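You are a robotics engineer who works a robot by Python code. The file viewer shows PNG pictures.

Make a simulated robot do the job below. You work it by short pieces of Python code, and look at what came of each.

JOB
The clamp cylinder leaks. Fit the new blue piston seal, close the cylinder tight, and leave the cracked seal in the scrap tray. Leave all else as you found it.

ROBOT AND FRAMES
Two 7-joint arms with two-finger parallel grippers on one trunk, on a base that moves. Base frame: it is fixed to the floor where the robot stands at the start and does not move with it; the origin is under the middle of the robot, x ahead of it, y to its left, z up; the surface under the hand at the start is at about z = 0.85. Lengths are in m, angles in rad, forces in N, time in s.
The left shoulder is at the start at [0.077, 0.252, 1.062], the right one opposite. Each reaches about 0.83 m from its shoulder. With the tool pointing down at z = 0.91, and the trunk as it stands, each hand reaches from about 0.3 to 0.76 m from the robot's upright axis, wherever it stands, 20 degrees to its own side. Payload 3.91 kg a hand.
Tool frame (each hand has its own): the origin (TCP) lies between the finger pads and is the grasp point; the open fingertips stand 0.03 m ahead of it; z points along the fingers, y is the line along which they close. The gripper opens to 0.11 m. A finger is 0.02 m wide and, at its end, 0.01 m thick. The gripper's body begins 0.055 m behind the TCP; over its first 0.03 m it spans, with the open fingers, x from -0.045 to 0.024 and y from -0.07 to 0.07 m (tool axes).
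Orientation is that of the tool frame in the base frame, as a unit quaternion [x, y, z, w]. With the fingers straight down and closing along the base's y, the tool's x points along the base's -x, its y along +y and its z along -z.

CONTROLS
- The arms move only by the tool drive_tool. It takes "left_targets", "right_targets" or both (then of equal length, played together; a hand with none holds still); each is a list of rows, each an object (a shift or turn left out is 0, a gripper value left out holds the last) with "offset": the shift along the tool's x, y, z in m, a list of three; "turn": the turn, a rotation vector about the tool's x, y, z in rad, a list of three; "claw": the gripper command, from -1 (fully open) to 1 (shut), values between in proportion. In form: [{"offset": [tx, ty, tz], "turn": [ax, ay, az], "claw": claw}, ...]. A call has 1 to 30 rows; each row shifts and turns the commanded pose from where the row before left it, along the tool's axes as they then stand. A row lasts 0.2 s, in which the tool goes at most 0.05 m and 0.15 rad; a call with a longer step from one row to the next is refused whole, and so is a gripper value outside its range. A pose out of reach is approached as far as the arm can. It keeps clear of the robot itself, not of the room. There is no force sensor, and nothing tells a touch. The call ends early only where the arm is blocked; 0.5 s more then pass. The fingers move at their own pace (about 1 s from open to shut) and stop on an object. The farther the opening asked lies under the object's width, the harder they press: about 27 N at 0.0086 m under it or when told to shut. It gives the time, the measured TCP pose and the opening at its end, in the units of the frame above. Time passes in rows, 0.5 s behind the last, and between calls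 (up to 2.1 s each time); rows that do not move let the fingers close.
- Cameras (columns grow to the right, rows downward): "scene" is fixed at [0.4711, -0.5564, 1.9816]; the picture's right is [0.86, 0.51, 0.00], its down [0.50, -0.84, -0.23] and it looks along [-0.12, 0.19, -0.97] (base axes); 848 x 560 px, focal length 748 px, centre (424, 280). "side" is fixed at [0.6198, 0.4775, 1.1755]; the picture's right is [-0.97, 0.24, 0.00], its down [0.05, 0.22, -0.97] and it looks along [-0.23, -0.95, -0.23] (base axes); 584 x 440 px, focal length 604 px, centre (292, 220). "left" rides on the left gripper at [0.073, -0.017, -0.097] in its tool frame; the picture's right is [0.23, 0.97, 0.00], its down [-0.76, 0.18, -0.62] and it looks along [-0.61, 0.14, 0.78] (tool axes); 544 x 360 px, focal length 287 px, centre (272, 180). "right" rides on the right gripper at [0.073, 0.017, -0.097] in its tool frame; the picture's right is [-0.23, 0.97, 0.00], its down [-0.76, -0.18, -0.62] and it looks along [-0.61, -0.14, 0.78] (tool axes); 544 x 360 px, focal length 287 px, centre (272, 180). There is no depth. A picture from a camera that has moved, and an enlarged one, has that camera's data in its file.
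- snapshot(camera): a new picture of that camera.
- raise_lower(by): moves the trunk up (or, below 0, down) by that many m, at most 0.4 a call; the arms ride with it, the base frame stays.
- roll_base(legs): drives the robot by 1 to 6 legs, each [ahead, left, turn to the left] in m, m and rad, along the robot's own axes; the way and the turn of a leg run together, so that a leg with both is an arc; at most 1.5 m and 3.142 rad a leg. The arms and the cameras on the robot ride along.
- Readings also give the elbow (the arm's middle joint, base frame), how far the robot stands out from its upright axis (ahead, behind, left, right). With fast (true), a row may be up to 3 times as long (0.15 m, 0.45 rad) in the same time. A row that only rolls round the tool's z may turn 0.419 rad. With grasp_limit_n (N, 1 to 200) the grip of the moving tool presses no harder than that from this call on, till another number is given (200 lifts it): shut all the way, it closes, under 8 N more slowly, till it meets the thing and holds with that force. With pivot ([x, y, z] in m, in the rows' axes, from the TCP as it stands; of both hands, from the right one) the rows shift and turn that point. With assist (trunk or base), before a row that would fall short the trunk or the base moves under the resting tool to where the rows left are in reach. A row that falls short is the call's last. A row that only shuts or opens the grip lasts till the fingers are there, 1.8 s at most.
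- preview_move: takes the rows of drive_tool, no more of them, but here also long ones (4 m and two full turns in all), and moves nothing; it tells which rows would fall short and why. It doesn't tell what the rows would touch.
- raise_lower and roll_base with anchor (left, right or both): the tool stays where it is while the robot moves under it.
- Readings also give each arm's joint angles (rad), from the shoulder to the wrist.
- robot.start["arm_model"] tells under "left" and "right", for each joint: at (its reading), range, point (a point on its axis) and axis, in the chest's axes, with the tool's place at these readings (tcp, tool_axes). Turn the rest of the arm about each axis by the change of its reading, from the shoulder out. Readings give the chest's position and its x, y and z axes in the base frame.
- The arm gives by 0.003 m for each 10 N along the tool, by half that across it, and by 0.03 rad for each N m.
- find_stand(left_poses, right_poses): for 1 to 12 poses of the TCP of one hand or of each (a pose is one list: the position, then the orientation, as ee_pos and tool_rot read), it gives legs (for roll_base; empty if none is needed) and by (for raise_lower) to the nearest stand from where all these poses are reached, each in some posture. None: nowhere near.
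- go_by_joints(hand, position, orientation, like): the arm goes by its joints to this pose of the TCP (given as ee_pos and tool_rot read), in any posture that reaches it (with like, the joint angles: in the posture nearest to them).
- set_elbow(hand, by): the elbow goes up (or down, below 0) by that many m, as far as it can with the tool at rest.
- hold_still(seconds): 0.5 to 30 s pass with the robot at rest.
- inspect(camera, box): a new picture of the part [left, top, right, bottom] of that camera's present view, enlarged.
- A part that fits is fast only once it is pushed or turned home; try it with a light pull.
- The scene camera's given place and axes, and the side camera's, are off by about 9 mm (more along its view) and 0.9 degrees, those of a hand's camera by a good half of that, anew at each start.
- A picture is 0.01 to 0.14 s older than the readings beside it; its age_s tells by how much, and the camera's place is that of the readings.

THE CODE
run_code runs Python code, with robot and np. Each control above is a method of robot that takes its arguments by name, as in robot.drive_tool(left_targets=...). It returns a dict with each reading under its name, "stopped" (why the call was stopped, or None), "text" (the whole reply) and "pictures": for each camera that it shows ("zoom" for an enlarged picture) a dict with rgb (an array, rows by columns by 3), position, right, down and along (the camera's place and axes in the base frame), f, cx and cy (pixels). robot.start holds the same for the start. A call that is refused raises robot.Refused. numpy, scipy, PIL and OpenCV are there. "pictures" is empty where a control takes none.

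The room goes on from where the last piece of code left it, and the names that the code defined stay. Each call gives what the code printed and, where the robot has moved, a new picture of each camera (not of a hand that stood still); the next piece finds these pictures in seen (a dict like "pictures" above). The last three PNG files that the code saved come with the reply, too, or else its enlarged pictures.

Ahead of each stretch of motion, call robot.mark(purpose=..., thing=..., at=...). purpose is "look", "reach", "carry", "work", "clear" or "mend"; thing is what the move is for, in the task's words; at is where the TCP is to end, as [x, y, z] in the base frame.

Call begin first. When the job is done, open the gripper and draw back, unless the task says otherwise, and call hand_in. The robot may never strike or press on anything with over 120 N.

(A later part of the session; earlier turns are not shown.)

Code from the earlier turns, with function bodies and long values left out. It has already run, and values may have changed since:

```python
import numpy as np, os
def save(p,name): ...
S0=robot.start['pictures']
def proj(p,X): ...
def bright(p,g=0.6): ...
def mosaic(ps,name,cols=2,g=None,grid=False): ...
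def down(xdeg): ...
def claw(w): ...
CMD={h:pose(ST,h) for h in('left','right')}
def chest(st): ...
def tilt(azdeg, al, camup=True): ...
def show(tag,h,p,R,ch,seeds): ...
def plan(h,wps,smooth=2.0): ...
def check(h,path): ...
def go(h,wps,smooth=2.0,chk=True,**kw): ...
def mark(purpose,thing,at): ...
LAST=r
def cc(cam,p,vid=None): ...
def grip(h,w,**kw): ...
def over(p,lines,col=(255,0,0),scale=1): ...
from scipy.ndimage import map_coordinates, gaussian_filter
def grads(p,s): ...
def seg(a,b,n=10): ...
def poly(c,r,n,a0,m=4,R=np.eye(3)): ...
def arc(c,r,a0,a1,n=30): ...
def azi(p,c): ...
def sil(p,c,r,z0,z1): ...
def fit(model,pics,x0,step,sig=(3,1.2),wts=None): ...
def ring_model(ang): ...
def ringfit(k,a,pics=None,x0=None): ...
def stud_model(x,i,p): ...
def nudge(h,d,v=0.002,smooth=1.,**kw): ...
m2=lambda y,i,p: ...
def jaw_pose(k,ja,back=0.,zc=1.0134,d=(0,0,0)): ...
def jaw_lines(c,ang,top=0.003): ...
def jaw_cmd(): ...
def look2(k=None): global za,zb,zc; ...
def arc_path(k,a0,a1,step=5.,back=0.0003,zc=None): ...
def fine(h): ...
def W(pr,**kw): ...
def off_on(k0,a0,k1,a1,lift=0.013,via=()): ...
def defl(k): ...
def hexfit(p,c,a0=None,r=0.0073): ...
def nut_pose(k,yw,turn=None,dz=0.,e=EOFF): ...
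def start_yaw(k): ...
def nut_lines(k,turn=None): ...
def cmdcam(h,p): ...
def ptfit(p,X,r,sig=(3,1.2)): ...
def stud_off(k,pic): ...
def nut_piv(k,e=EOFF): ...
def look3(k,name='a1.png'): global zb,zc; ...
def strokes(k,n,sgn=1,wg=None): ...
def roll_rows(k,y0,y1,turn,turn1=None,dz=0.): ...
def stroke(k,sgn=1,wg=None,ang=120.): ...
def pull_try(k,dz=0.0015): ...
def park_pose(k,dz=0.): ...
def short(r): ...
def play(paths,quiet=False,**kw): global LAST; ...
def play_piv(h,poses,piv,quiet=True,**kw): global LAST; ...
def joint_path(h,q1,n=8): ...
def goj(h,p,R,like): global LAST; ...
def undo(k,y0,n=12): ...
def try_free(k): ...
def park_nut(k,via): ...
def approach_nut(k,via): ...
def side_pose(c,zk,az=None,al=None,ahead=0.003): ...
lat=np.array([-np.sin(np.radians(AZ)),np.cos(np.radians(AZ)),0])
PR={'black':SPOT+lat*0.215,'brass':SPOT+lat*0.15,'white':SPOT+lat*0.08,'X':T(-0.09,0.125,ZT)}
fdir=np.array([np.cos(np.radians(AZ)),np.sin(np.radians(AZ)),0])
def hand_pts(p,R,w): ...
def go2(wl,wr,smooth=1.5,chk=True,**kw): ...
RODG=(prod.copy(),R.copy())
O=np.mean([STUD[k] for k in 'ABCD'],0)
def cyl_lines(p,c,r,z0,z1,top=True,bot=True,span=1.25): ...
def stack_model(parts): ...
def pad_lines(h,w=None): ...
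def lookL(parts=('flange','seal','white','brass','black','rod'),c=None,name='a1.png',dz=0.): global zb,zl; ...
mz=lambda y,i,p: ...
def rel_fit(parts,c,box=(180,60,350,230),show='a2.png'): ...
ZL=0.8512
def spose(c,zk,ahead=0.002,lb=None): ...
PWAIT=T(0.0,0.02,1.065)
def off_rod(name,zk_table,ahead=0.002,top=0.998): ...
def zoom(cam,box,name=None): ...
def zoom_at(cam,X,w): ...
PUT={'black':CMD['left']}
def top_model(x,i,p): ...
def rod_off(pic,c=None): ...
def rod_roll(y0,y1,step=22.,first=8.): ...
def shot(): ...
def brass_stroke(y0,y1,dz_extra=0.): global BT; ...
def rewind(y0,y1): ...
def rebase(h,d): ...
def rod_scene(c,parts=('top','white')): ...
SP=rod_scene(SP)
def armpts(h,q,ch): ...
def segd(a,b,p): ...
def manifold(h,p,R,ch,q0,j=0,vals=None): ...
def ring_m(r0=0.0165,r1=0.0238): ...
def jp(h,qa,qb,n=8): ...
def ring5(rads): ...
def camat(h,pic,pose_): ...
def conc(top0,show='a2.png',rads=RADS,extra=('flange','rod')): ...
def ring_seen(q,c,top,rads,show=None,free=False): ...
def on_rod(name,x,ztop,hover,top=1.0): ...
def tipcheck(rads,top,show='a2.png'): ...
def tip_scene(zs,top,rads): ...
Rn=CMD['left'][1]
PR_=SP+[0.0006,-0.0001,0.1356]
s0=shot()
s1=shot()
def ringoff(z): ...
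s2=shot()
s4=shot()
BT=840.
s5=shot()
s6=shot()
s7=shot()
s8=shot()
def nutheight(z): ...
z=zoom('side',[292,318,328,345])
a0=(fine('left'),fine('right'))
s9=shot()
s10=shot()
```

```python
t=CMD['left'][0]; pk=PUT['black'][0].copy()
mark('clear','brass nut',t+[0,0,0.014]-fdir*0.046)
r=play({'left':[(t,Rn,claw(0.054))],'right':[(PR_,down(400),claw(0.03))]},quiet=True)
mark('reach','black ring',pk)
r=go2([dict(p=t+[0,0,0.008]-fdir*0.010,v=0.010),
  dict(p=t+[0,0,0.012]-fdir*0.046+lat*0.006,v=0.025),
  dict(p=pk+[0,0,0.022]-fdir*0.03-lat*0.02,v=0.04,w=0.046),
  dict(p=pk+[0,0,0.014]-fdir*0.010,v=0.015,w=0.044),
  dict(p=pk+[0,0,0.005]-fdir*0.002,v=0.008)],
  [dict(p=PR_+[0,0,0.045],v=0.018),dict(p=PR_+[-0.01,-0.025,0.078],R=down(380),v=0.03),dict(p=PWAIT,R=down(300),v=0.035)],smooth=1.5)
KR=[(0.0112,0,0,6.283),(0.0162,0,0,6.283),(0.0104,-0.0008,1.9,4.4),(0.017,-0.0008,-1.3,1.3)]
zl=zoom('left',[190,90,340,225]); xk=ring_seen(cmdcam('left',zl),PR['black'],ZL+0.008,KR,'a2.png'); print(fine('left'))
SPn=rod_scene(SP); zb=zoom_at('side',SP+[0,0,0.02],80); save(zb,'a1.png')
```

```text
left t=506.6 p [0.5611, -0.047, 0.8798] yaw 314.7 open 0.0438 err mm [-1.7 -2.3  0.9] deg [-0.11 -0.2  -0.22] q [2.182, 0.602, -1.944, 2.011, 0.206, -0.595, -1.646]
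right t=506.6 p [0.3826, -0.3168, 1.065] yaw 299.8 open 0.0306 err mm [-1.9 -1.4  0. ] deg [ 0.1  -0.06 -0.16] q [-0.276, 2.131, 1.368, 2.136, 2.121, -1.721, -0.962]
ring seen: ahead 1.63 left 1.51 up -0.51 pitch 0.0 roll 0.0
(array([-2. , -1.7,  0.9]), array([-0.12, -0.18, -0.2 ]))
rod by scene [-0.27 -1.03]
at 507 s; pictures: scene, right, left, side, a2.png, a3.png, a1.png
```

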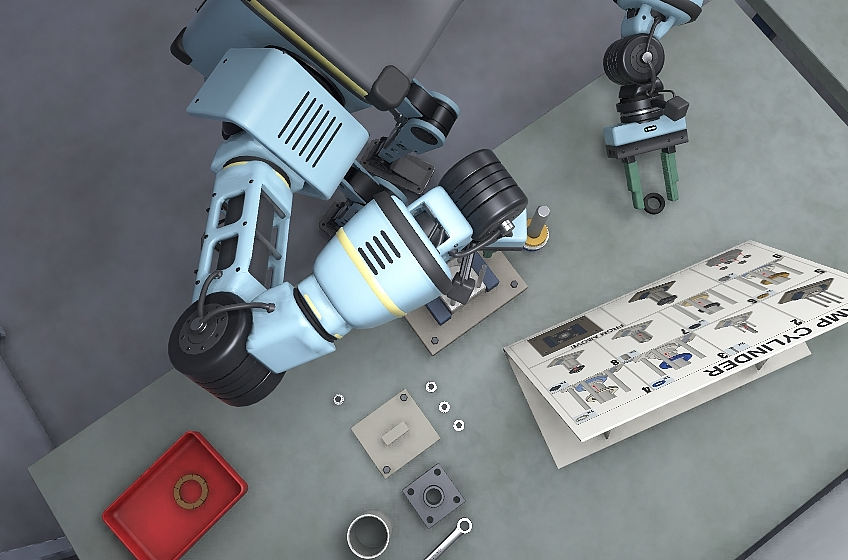

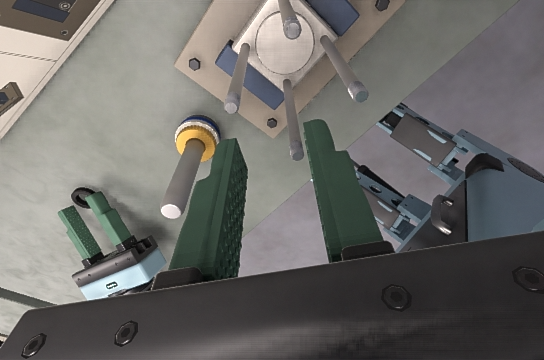

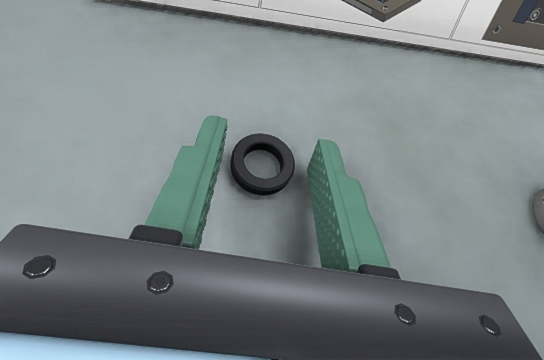

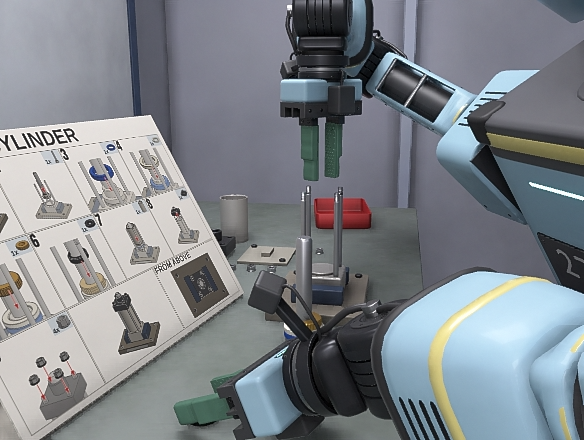

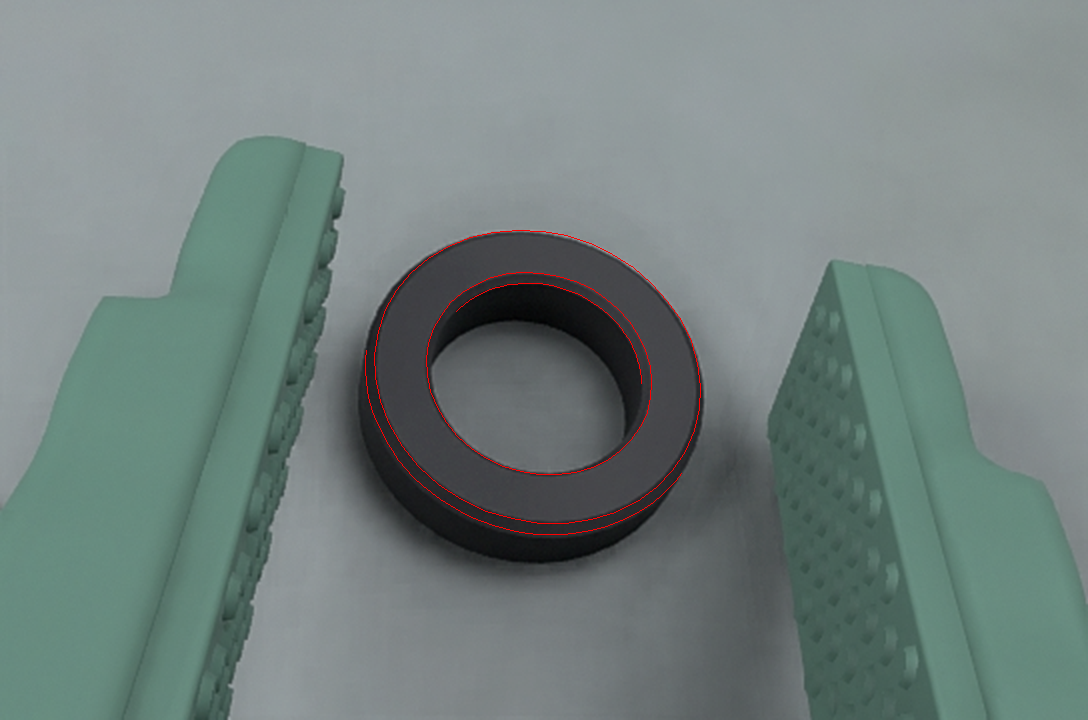

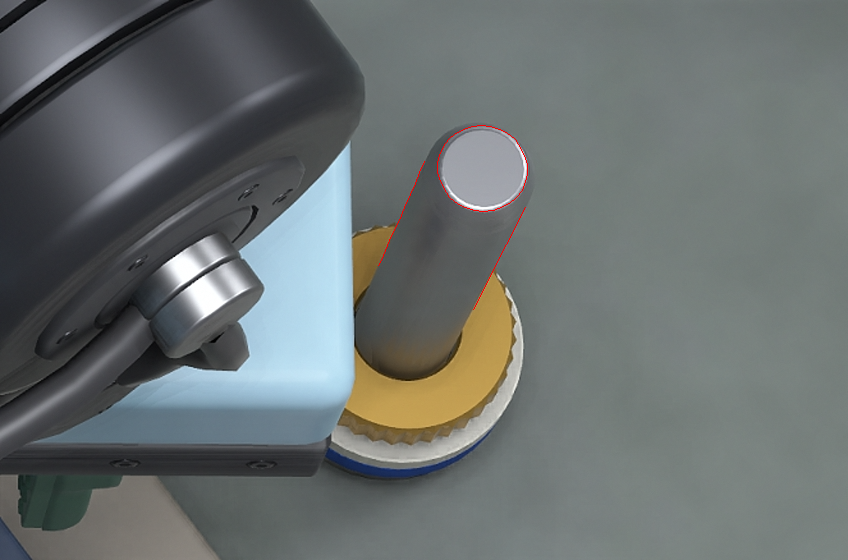

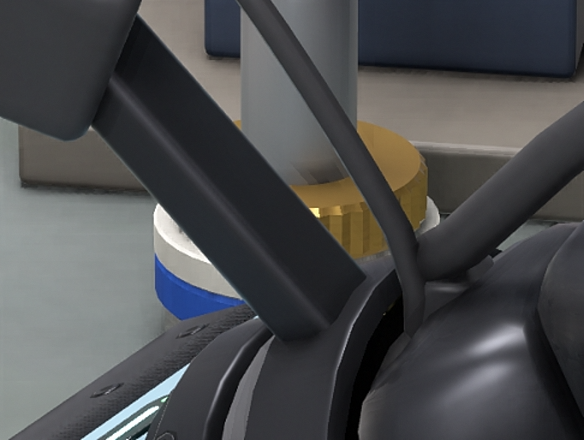

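```python
db=np.array([-0.0016,-0.0018,0.0007]); rebase('left',db); SP=SPn
ck=np.r_[(xk[:3]+db)[:2],ZL]
pk=spose(ck,ZL+0.0016,0.003,lb=np.array([0.0003,0,0.0002]))[0]; print(np.round((pk-CMD['left'][0])*1000,1))
r=go('left',[dict(p=pk,w=0.041,v=0.004)],smooth=1.,chk=False,quiet=True)
r=grip('left',0.027)
zl=zoom('left',[190,90,340,225]); xk=ring_seen(cmdcam('left',zl),ck,ZL+0.008,KR)
t,R=CMD['left']; pblk=t+np.r_[SP[:2]-xk[:2],ZL+0.040-xk[2]]-fdir*0.001+lat*0.0002
HT=0.1336-0.032
mark('carry','black ring',pblk)
up=pblk+[0,0,HT+0.012]
r=go('left',[dict(p=t+[0,0,0.014],v=0.01),dict(p=up+lat*0.075,v=0.04),dict(p=up+lat*0.012+[0,0,0.004],v=0.03),dict(p=up,v=0.01),dict(p=pblk+[0,0,HT+0.004],v=0.005)],smooth=1.3)
res=tipcheck(KR,ZL+0.040+HT+0.004); print(fine('left')); d=tip_scene(res[3],ZL+0.040+HT+0.004,KR)
q=res[2]; y=fit(lambda y,i,p:[arc(np.r_[y,ZL+0.1336],0.0081,azi(p,SP)+1.6,azi(p,SP)+4.7)],[q],SP[:2]-fdir[:2]*0.001,[0.0005]*2); dd=np.r_[y-SP[:2],0]*1000; print('tip by left cam: ahead %.2f left %.2f'%(dd@fdir,dd@lat))
```

```text
[ 3.2 -1.7 -5.5]
left t=508.6 p [0.5649, -0.0471, 0.8728] yaw 314.7 open 0.0328 err mm [ 0.5  1.1 -1.3] deg [-0.11 -0.2  -0.22] q [2.164, 0.592, -1.943, 1.988, 0.194, -0.588, -1.644]
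ring seen: ahead -0.09 left -0.14 up 0.38 pitch 0.0 roll 0.0
left t=511.5 p [0.4251, -0.1885, 1.0111] yaw 314.9 open 0.0328 err mm [ 0.6  1.2 -0.2] deg [-0.17 -0.18 -0.13] q [2.508, 0.164, -1.759, 2.196, 0.595, -1.084, -1.445]
ring seen: ahead -1.39 left 0.30 up 0.74 pitch 0.7 roll 1.2
rod shaft: ahead 1.51 left -2.28
a2.png cell 848 560
(array([0.5, 1.6, 0.1]), array([-0.13, -0.2 , -0.19]))
ring ahead 0.93 left 0.76
tip ahead 0.96 left -0.39
tip by left cam: ahead -3.40 left -0.47
at 512 s; pictures: scene, left, side, a2.png, a1.png
```

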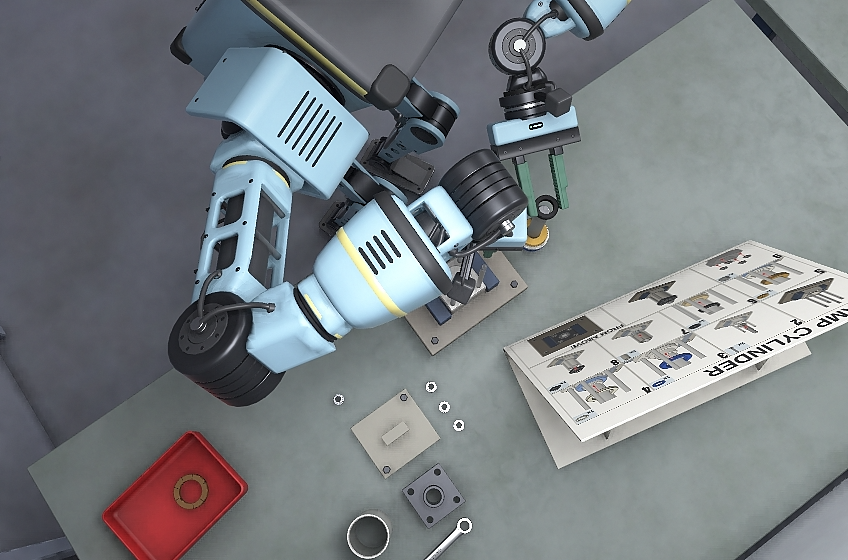

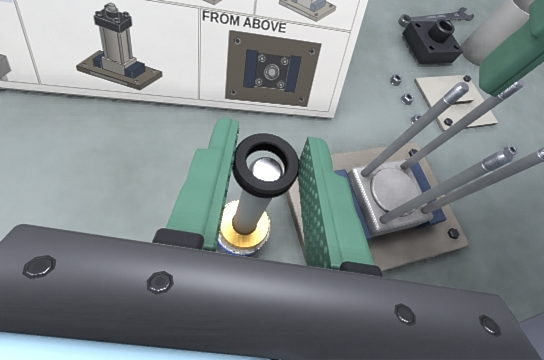

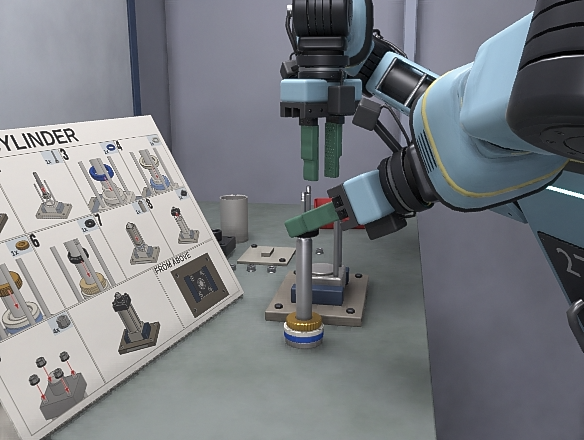

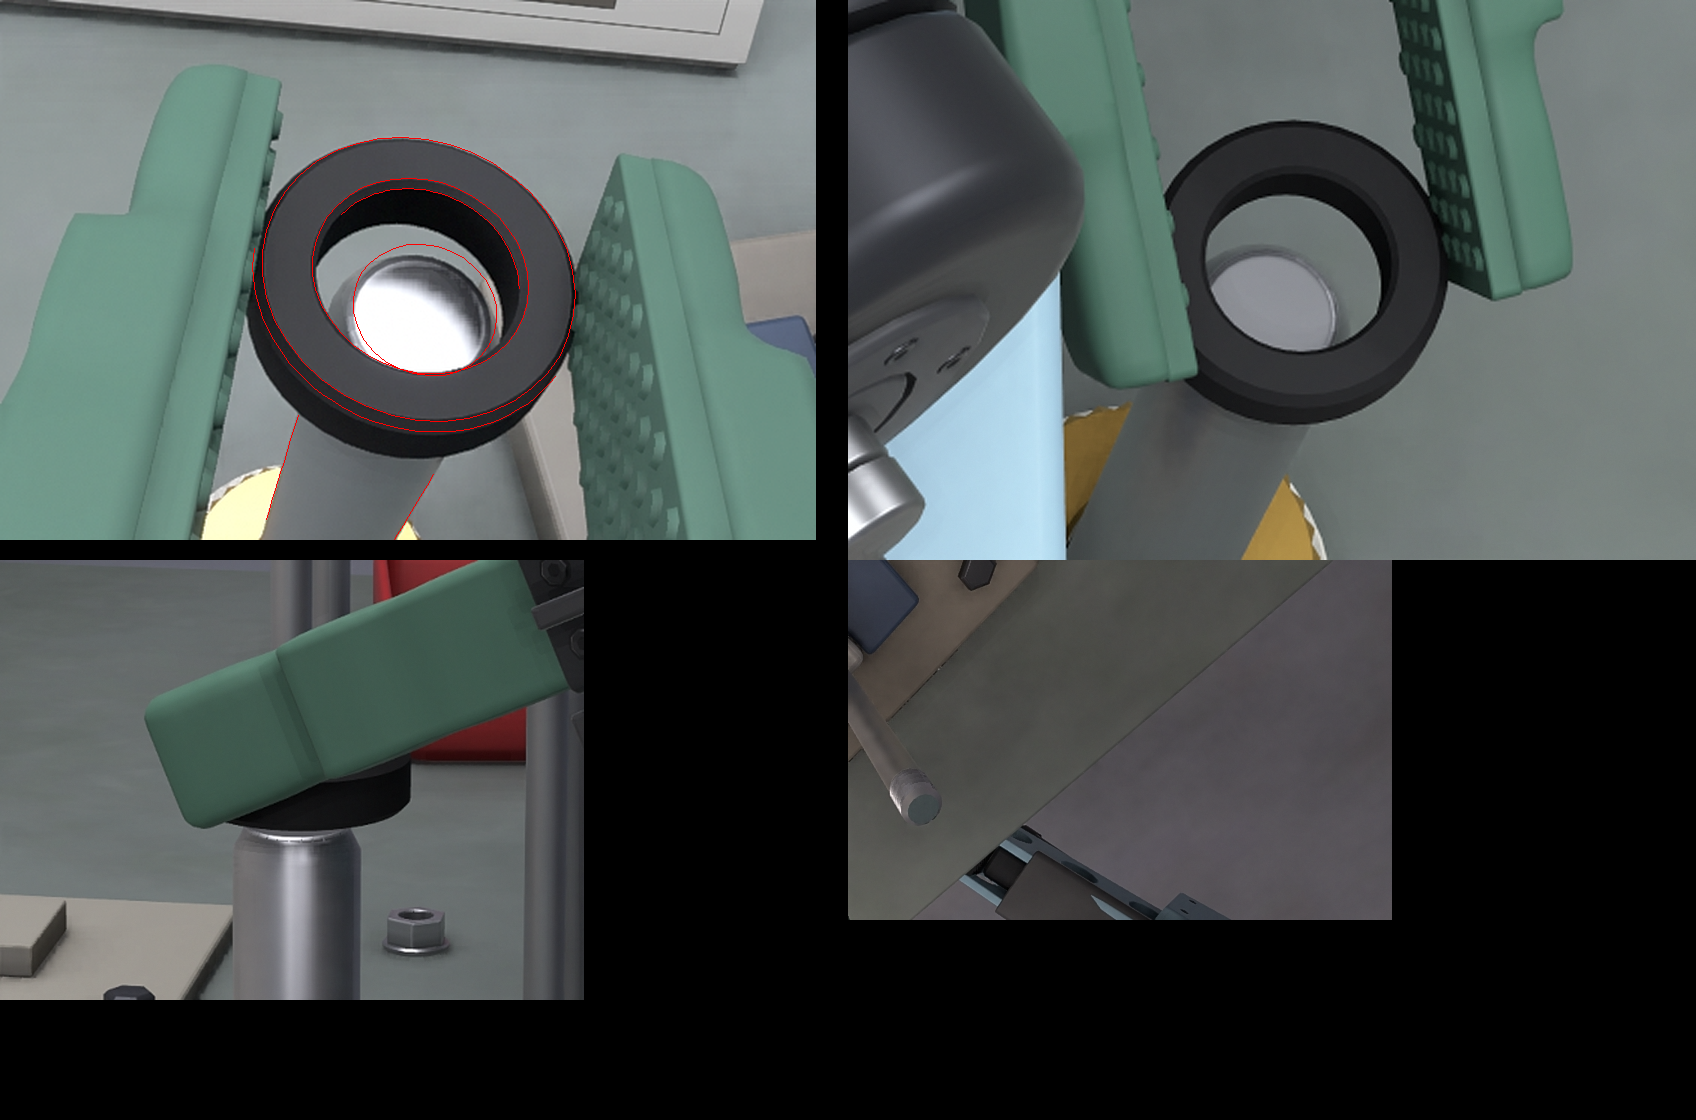

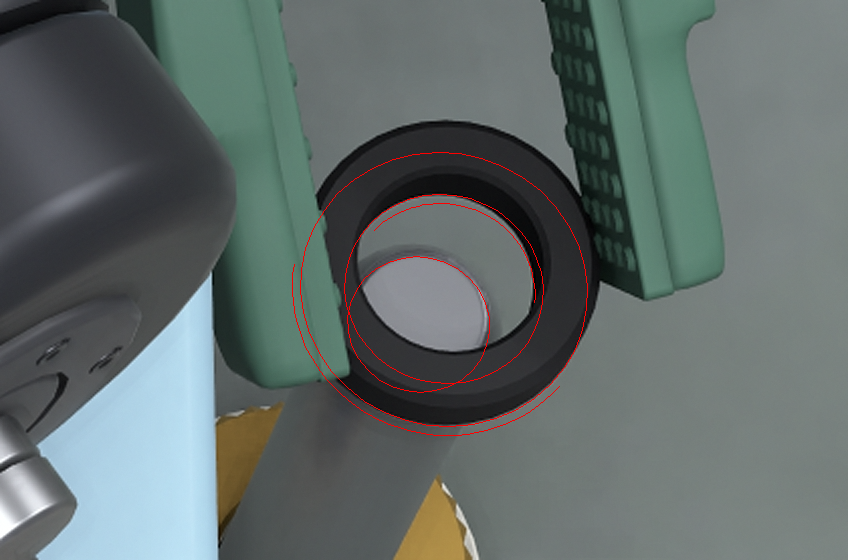

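```python
x_,y_,ql_,zs_,zb_,zr_=res; pc=cc('scene',zs_); ps=cc('side',zb_)
def km(x,i,p):
    a=azi(p,x)
    if i==0: return [arc(x+[0,0,-0.0003],0.0164,a+1.9,a+4.4),arc(x+[0,0,-0.0072],0.017,a-1.1,a+1.2),arc(x+[0,0,-0.0006],0.0105,a-1.0,a+1.0),arc(x+[0,0,-0.0072],0.0104,a+2.1,a+4.2)]
    return [arc(x+[0,0,-0.0077],0.0166,a-0.5,a+1.2),sil(p,x,0.017,x[2]-0.007,x[2]-0.002)[0]]
x0=SP-fdir*0.0018+lat*0.0026+[0,0,0.040+HT+0.004]
x=fit(km,[pc,ps],x0,[0.0004]*3,sig=(2,1.2)); d=(x-SP)*1000; print('ring ahead %.2f left %.2f top %.2f'%(d@fdir,d@lat,d[2]))
def tm(y,i,p):
    c=np.r_[y,ZL]; a=azi(p,c)
    if i==0: return [arc(c+[0,0,0.1333],0.0081,a+1.3,a+4.0)]+sil(p,c,0.01,ZL+0.07,ZL+0.10)
    return sil(p,c,0.01,ZL+0.11,ZL+0.127)
y=fit(tm,[pc,ps],SP[:2],[0.0004]*2,sig=(2,1.2)); d=np.r_[y-SP[:2],0]*1000; print('rod ahead %.2f left %.2f'%(d@fdir,d@lat))
mosaic([over(pc,km(x,0,pc)+tm(y,0,pc)),over(ps,km(x,1,ps)+tm(y,1,ps))],'a1.png'); ct=np.r_[y-x[:2],0]
```

```text
ring ahead -1.78 left 2.43 top 145.82
rod ahead 0.74 left -0.70
a1.png cell 848 560
at 512 s; pictures: a1.png
```

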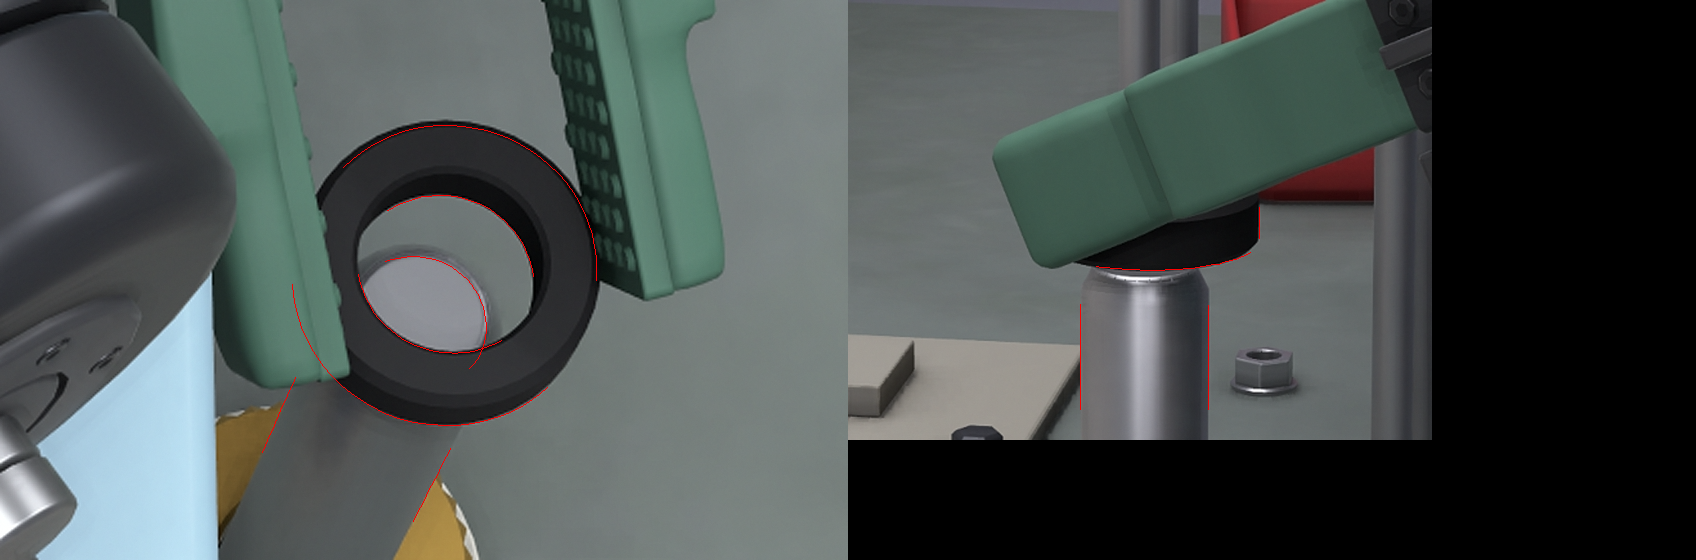

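```python
ct=fdir*0.0020-lat*0.0024
r=go('left',[dict(p=pblk+ct+[0,0,HT+0.0015],v=0.002),dict(p=pblk+ct+[0,0,HT-0.006],v=0.002),dict(p=pblk+ct+[0,0,HT-0.016],v=0.005)],smooth=1.,chk=False)
zb=zoom_at('side',SP+[0,0,0.07],220); zl=zoom('left',[205,105,325,215]); mosaic([zb,zl],'a1.png'); print(fine('left'))
```

```text
left t=513.6 p [0.4249, -0.1917, 0.9918] yaw 314.5 open 0.0328 err mm [0.7 1.1 0.5] deg [-0.02 -0.24 -0.17] q [2.466, 0.143, -1.787, 2.19, 0.536, -1.101, -1.422]
a1.png cell 584 440
(array([0.9, 1.4, 1.2]), array([-0.06, -0.24, -0.14]))
at 514 s; pictures: scene, left, side, a1.png
```

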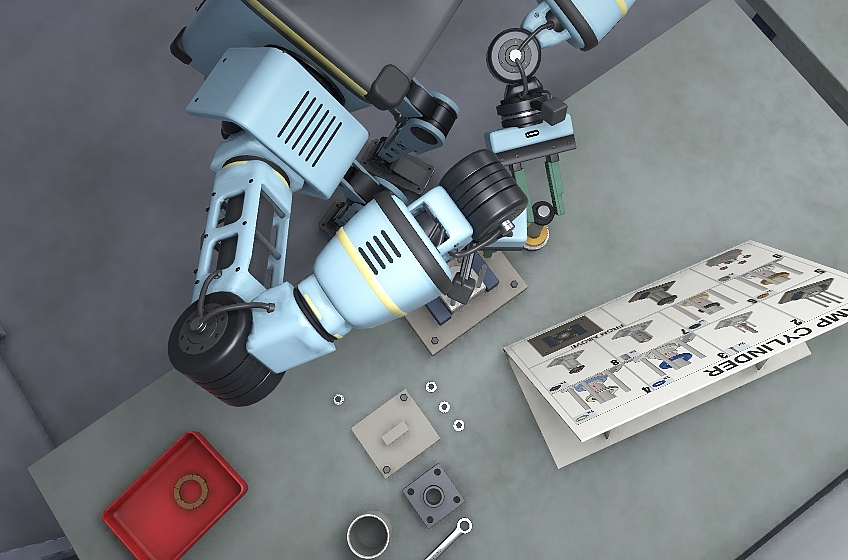

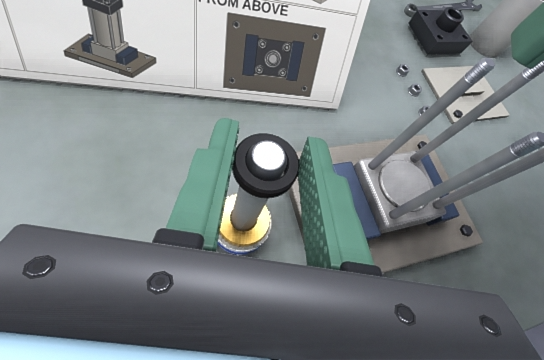

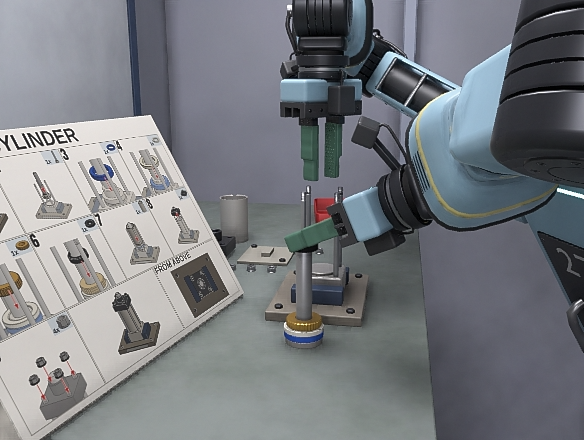

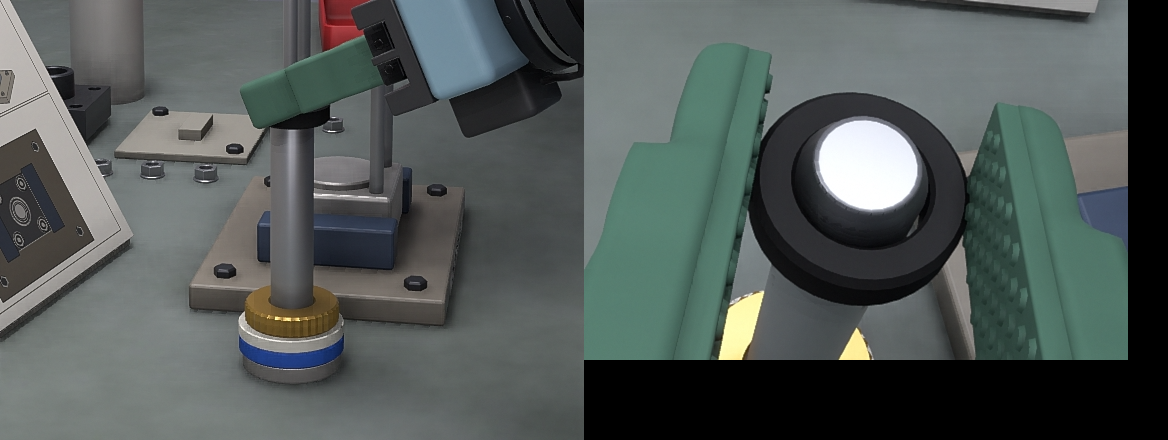

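```python
cb=fdir*0.0011-lat*0.0017
r=go('left',[dict(p=pblk+ct*0.4+cb*0.6+[0,0,0.05],v=0.012),dict(p=pblk+cb+[0,0,0.008],v=0.012),dict(p=pblk+cb-[0,0,0.0006],v=0.003)],smooth=1.3,chk=False)
print(fine('left')); sA=zoom('side',[272,298,342,351])
t=CMD['left'][0]; LREST=np.array([0.36,0.03,1.0])
mark('clear','black ring',LREST)
r=grip('left',0.046)
r=go('left',[dict(p=t+[0,0,0.004]-fdir*0.012,v=0.01),dict(p=t+[0,0,0.012]-fdir*0.05+lat*0.005,v=0.025),dict(p=t+[0,0,0.04]-fdir*0.08+lat*0.05,v=0.04),dict(p=LREST,w=0.06)],smooth=1.8)
sB=zoom('side',[272,298,342,351]); mosaic([sA,sB],'a1.png',g=0.8); SPn=rod_scene(SP); print(nutheight(sB),ringoff(sB))
```

```text
left t=516.1 p [0.4228, -0.1908, 0.9055] yaw 314.7 open 0.0328 err mm [-1.3  0.9  0.4] deg [-0.11 -0.2  -0.22] q [2.281, 0.098, -1.943, 2.164, 0.264, -1.145, -1.339]
(array([-0.1,  1. ,  0.4]), array([-0.11, -0.22, -0.18]))
left t=516.7 p [0.4228, -0.1907, 0.9054] yaw 314.9 open 0.0463 err mm [-1.3  1.   0.3] deg [-0.17 -0.18 -0.13] q [2.281, 0.098, -1.943, 2.164, 0.264, -1.145, -1.339]
PREVIEW left hand would fall short: row 6, 7, 8, 9, 10 (row 6: joint 4 at its end (1 is at the shoulder); short by 0.004 m and 0.0 rad; the last pose is in reach with the trunk moved by -0.2 m; with assist the robot looks for a place from which the rows are in reach)
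Traceback (most recent call last):
  File "code142", line 7, in <module>
    r=go('left',[dict(p=t+[0,0,0.004]-fdir*0.012,v=0.01),dict(p=t+[0,0,0.012]-fdir*0.05+lat*0.005,v=0.025),dict(p=t+[0,0,0.04]-fdir*0.08+lat*0.05,v=0.04),dict(p=LREST,w=0.06)],smooth=1.8)
  File "code20", line 50, in go
    if chk and not check(h,path): raise RuntimeError('out of reach')
                                  ^^^^^^^^^^^^^^^^^^^^^^^^^^^^^^^^^^
RuntimeError: out of reach
at 517 s; pictures: scene, left, side, 765_zoom.png
```

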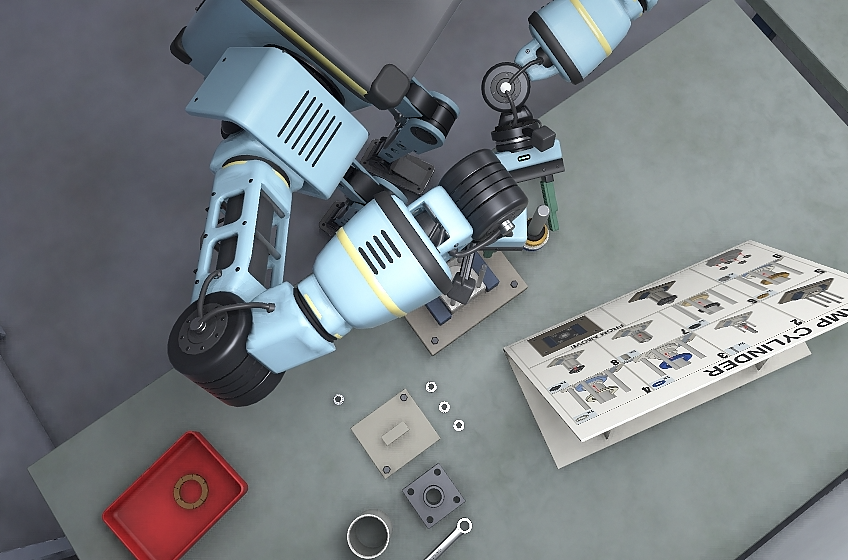

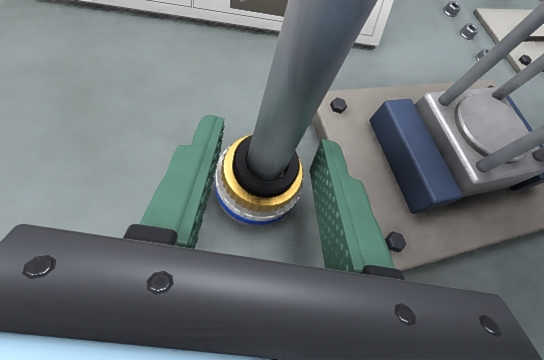

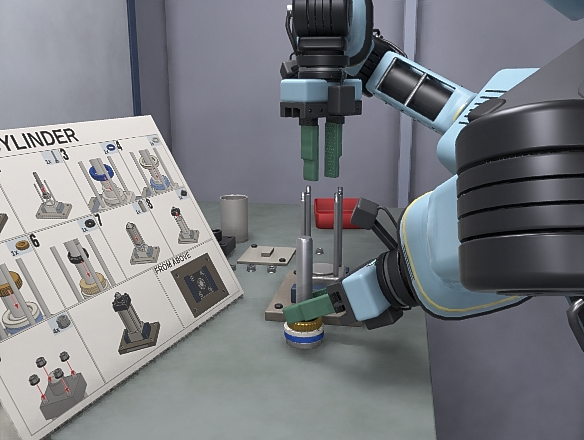

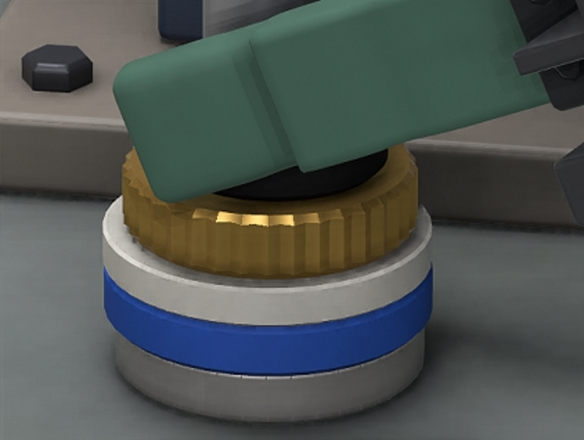

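```python
print(robot.start['left_ee_pos'],robot.start['left_tool_rot'],robot.start['left_joint angles'],robot.start['right_ee_pos'],robot.start['right_tool_rot'])
t=CMD['left'][0]
for P_,R_ in [(np.array([0.47,0.14,0.98]),tilt(-25,45)),(np.array([0.50,0.05,0.97]),tilt(-45,64)),(np.array([0.48,0.18,0.98]),tilt(-10,35))]:
    w=[dict(p=t+[0,0,0.004]-fdir*0.012,v=0.01),dict(p=t+[0,0,0.012]-fdir*0.046+lat*0.005,v=0.025),dict(p=t+[0,0,0.035]-fdir*0.045+lat*0.09,v=0.04),dict(p=P_,R=R_,w=0.06)]
    print(P_,check('left',plan('left',w,1.8))); show('L','left',P_,R_,chest(LAST),[LAST['left_joint angles']]); print(proj(cc('side',S0['side']),P_+R_[:,2]*0.03))
```

```text
[0.3656, -0.0152, 1.1617] [0.0, 1.0, 0.0, -0.001] [2.548, 0.096, -1.114, 1.602, -1.096, 2.011, -1.429] [0.3558, -0.4814, 1.0846] [0.0, 1.0, 0.0, 0.0]
[0.47 0.14 0.98] True
L [ 2.62  1.13 -1.91  2.44  1.12 -1.01 -2.08] 0.0 0.0 [-0.46  0.69  1.13] 0.07 4
[358.68801905 406.60732277]
[0.5  0.05 0.97] True
L [ 2.68  0.91 -2.24  2.35  0.34 -0.48 -1.6 ] 0.0 0.0 [-0.4   0.67  1.17] 0.17 4
[281.6104495  349.72284054]
[0.48 0.18 0.98] True
L [ 2.58  1.11 -1.81  2.34  1.28 -1.26 -2.01] 0.0 0.0 [-0.46  0.68  1.13] 0.17 4
[372.8277621  453.46368475]
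at 517 s; pictures: scene, side
```

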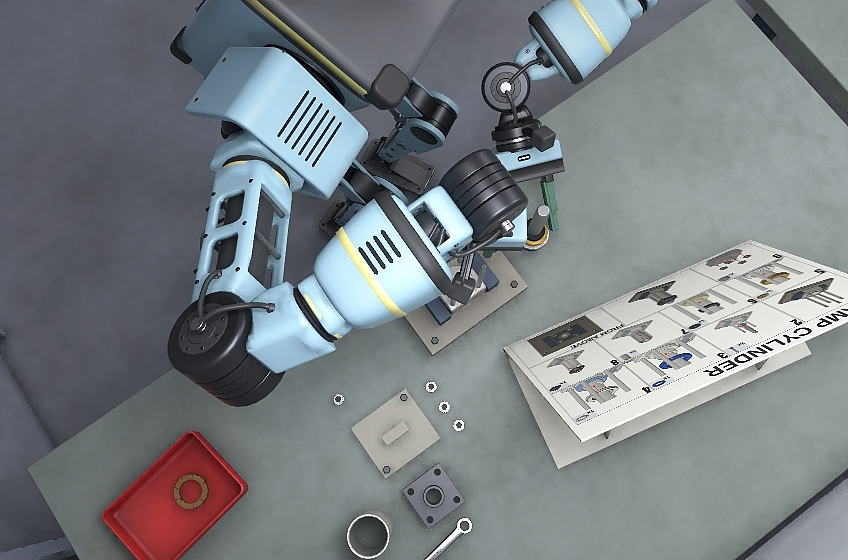

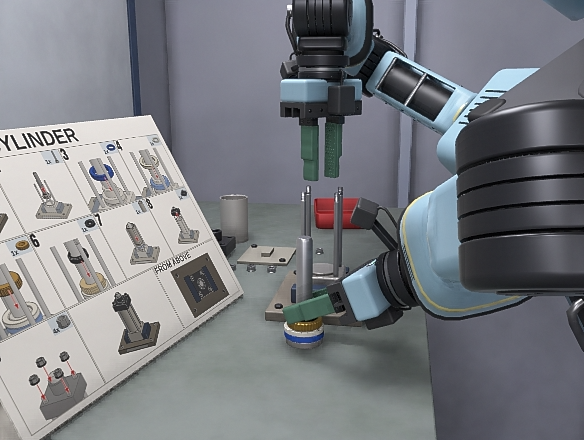

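```python
LREST=np.array([0.47,0.18,0.965]); RL=tilt(-10,35)
wl=[dict(p=t+[0,0,0.004]-fdir*0.012,v=0.01),dict(p=t+[0,0,0.012]-fdir*0.046+lat*0.005,v=0.025),dict(p=t+[0,0,0.035]-fdir*0.045+lat*0.09,v=0.04),dict(p=LREST,R=RL,w=0.06)]
PG=SP+[0,0,0.1328]
wr=[dict(t=2.5),dict(p=PG+[-0.008,-0.02,0.078],R=down(252),w=0.032,v=0.03),dict(p=PG+[0,0,0.048],R=down(246.3),v=0.018),dict(p=PG+[0,0,0.024],v=0.01)]
mark('reach','piston rod',PG)
r=go2(wl,wr,smooth=1.6)
zr=zoom('right',[200,70,360,210]); d,im=rod_off(zr); print('rod seen by right',d,fine('right'))
sB=zoom('side',[272,298,342,351]); mosaic([im,sB],'a1.png'); print(nutheight(sB),ringoff(sB))
```

```text
left t=520.0 p [0.4702, 0.182, 0.9652] yaw 350.1 open 0.0595 err mm [0.2 2.  0.2] deg [-0.3   0.09 -0.09] q [2.62, 1.127, -1.885, 2.389, 1.248, -1.229, -1.976]
right t=520.0 p [0.4372, -0.2039, 1.0073] yaw 246.5 open 0.0316 err mm [-0.3 -0.5 -0.7] deg [-0.25 -0.03  0.19] q [-0.346, 2.522, 1.208, 1.99, 2.075, -1.419, 0.072]
rod seen by right [0.85592459 0.60813996] (array([-0.8, -0.2, -0.5]), array([-0.24, -0.05,  0.14]))
a1.png cell 584 440
[ 7.43 15.61 21.65 14.22  6.04] {'seal': np.float64(-0.35), 'white': np.float64(-0.49), 'flange': np.float64(0.56)}
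at 520 s; pictures: scene, right, left, side, a1.png
```

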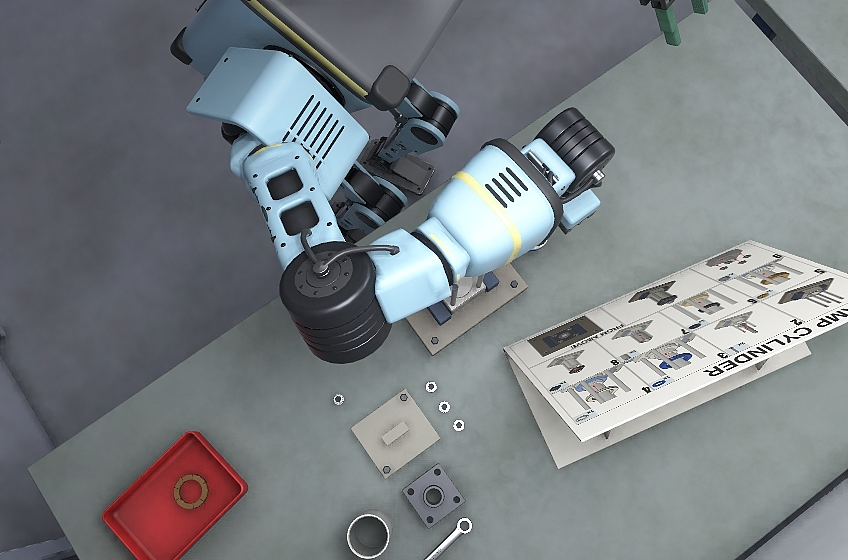

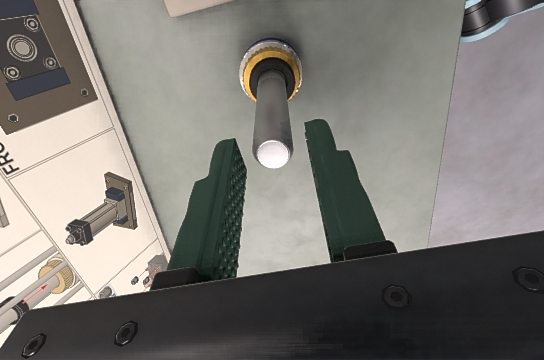

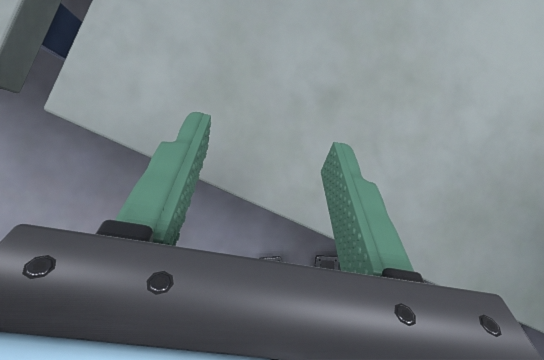

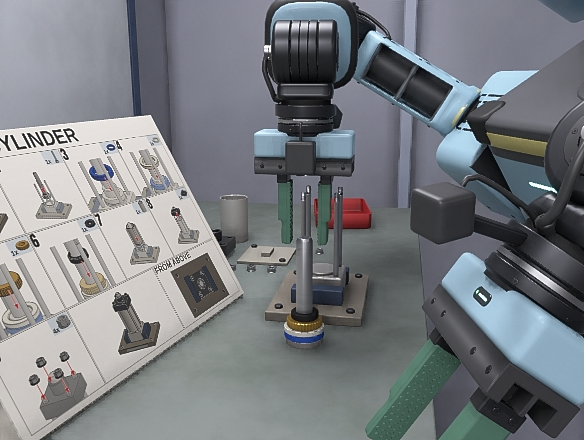

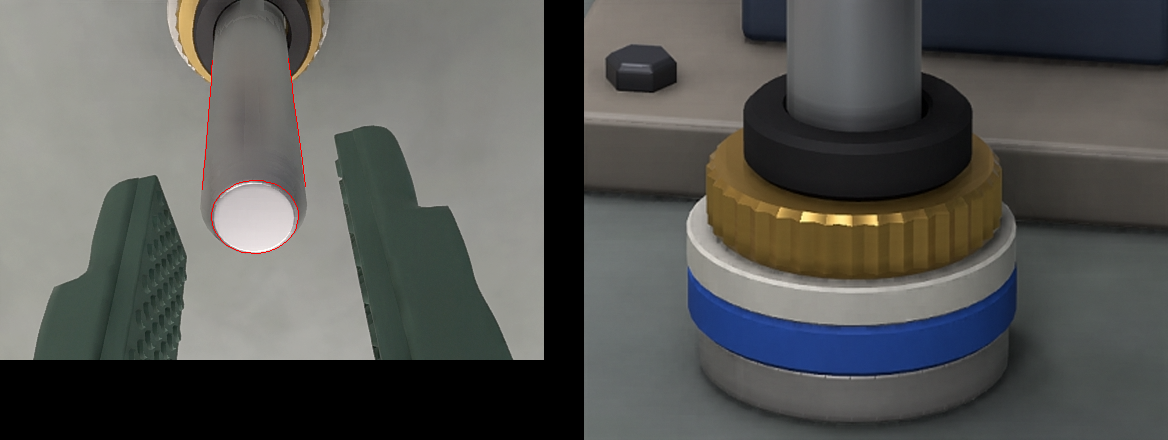

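```python
PG=PG+[0.0007,0.0003,0.0004]
r=go('right',[dict(p=PG,w=0.028,v=0.008)],smooth=1.2,quiet=True)
r=grip('right',0.008)
zg=zoom('right',[205,20,345,210])
PO=np.r_[O[:2],0.9012+0.1328]; print(RODG[0] if isinstance(RODG,tuple) else RODG,PO)
mark('carry','piston',PO)
mid=lambda s,z:np.r_[PG[:2]+(PO[:2]-PG[:2])*s,z]
r=go('right',[dict(p=PG+[0,0,0.012],v=0.008),dict(p=mid(0.1,1.08),v=0.035),dict(p=mid(0.45,1.168),v=0.035),dict(p=mid(0.9,1.176),v=0.025),dict(p=mid(1,1.17),v=0.012),dict(p=mid(1,1.158),v=0.008)],smooth=1.5)
zb=zoom('side',[275,130,375,215]); zr=zoom('right',[205,20,345,210]); mosaic([zb,zr,zg],'a1.png',cols=3); print(fine('right'))
```

```text
right t=521.9 p [0.4372, -0.2019, 0.9822] yaw 246.1 open 0.0198 err mm [-1.   1.2 -2.2] deg [-0.03 -0.16 -0.22] q [-0.375, 2.525, 1.175, 2.016, 2.032, -1.367, 0.094]
[ 0.37711965 -0.33297777  1.034     ] [ 0.37641253 -0.3337296   1.034     ]
right t=525.2 p [0.3759, -0.3344, 1.1582] yaw 246.1 open 0.0198 err mm [-0.5 -0.7  0.2] deg [-0.03 -0.16 -0.22] q [0.007, 2.197, 1.251, 1.93, 2.297, -1.857, -0.155]
a1.png cell 584 440
(array([-0.6, -1.1,  0. ]), array([-0.08, -0.13, -0.23]))
at 525 s; pictures: scene, right, side, a1.png
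```

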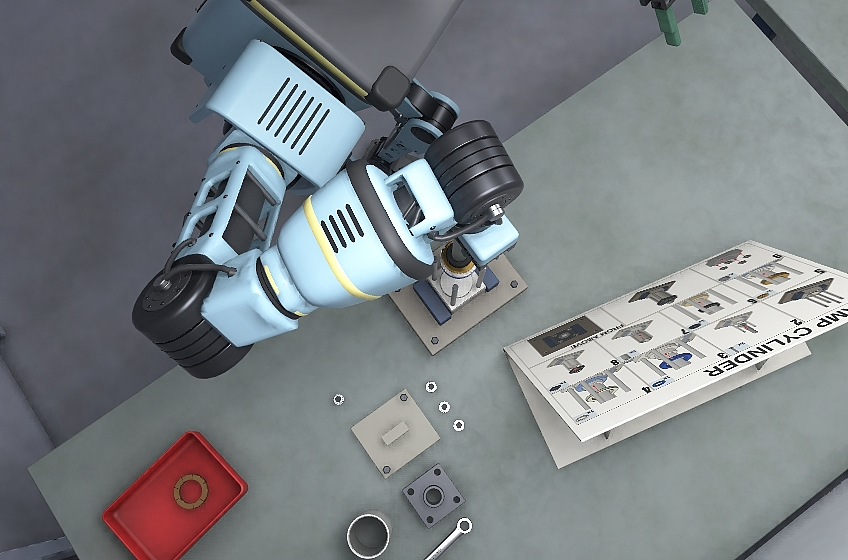

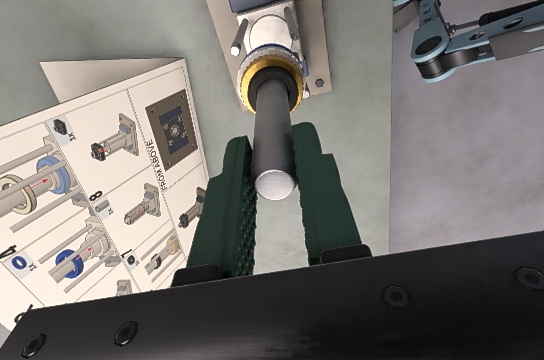

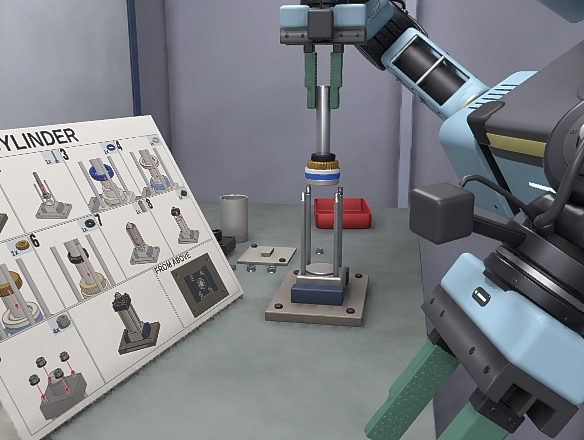

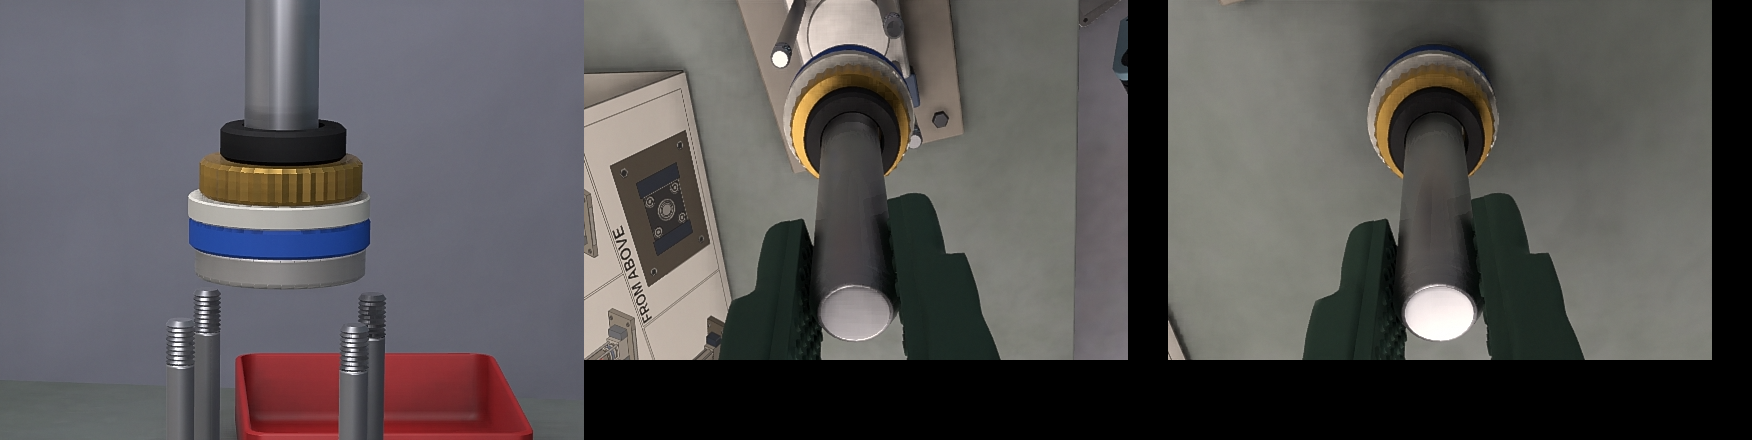

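```python
PO=PO+[0.0006,0.0006,0]
r=go('right',[dict(p=PO+[0,0,0.10],v=0.012),dict(p=PO+[0,0,0.015],v=0.022),dict(p=PO+[0,0,0.003],v=0.006)],smooth=1.4)
zb=zoom_at('side',np.r_[O[:2],0.915],70); zr=zoom('right',[225,15,320,90]); zs=zoom_at('scene',np.r_[O[:2],0.915],80); mosaic([zb,zr,zs],'a1.png',g=0.8); print(fine('right'))
```

```text
right t=527.4 p [0.3757, -0.334, 1.0352] yaw 246.1 open 0.0198 err mm [-1.3 -0.9 -1.8] deg [-0.03 -0.16 -0.22] q [-0.131, 2.082, 1.14, 2.21, 2.1, -1.623, -0.082]
a1.png cell 848 560
(array([-1. , -0.8, -0.7]), array([-0.09, -0.08, -0.24]))
at 527 s; pictures: scene, right, side, a1.png
```

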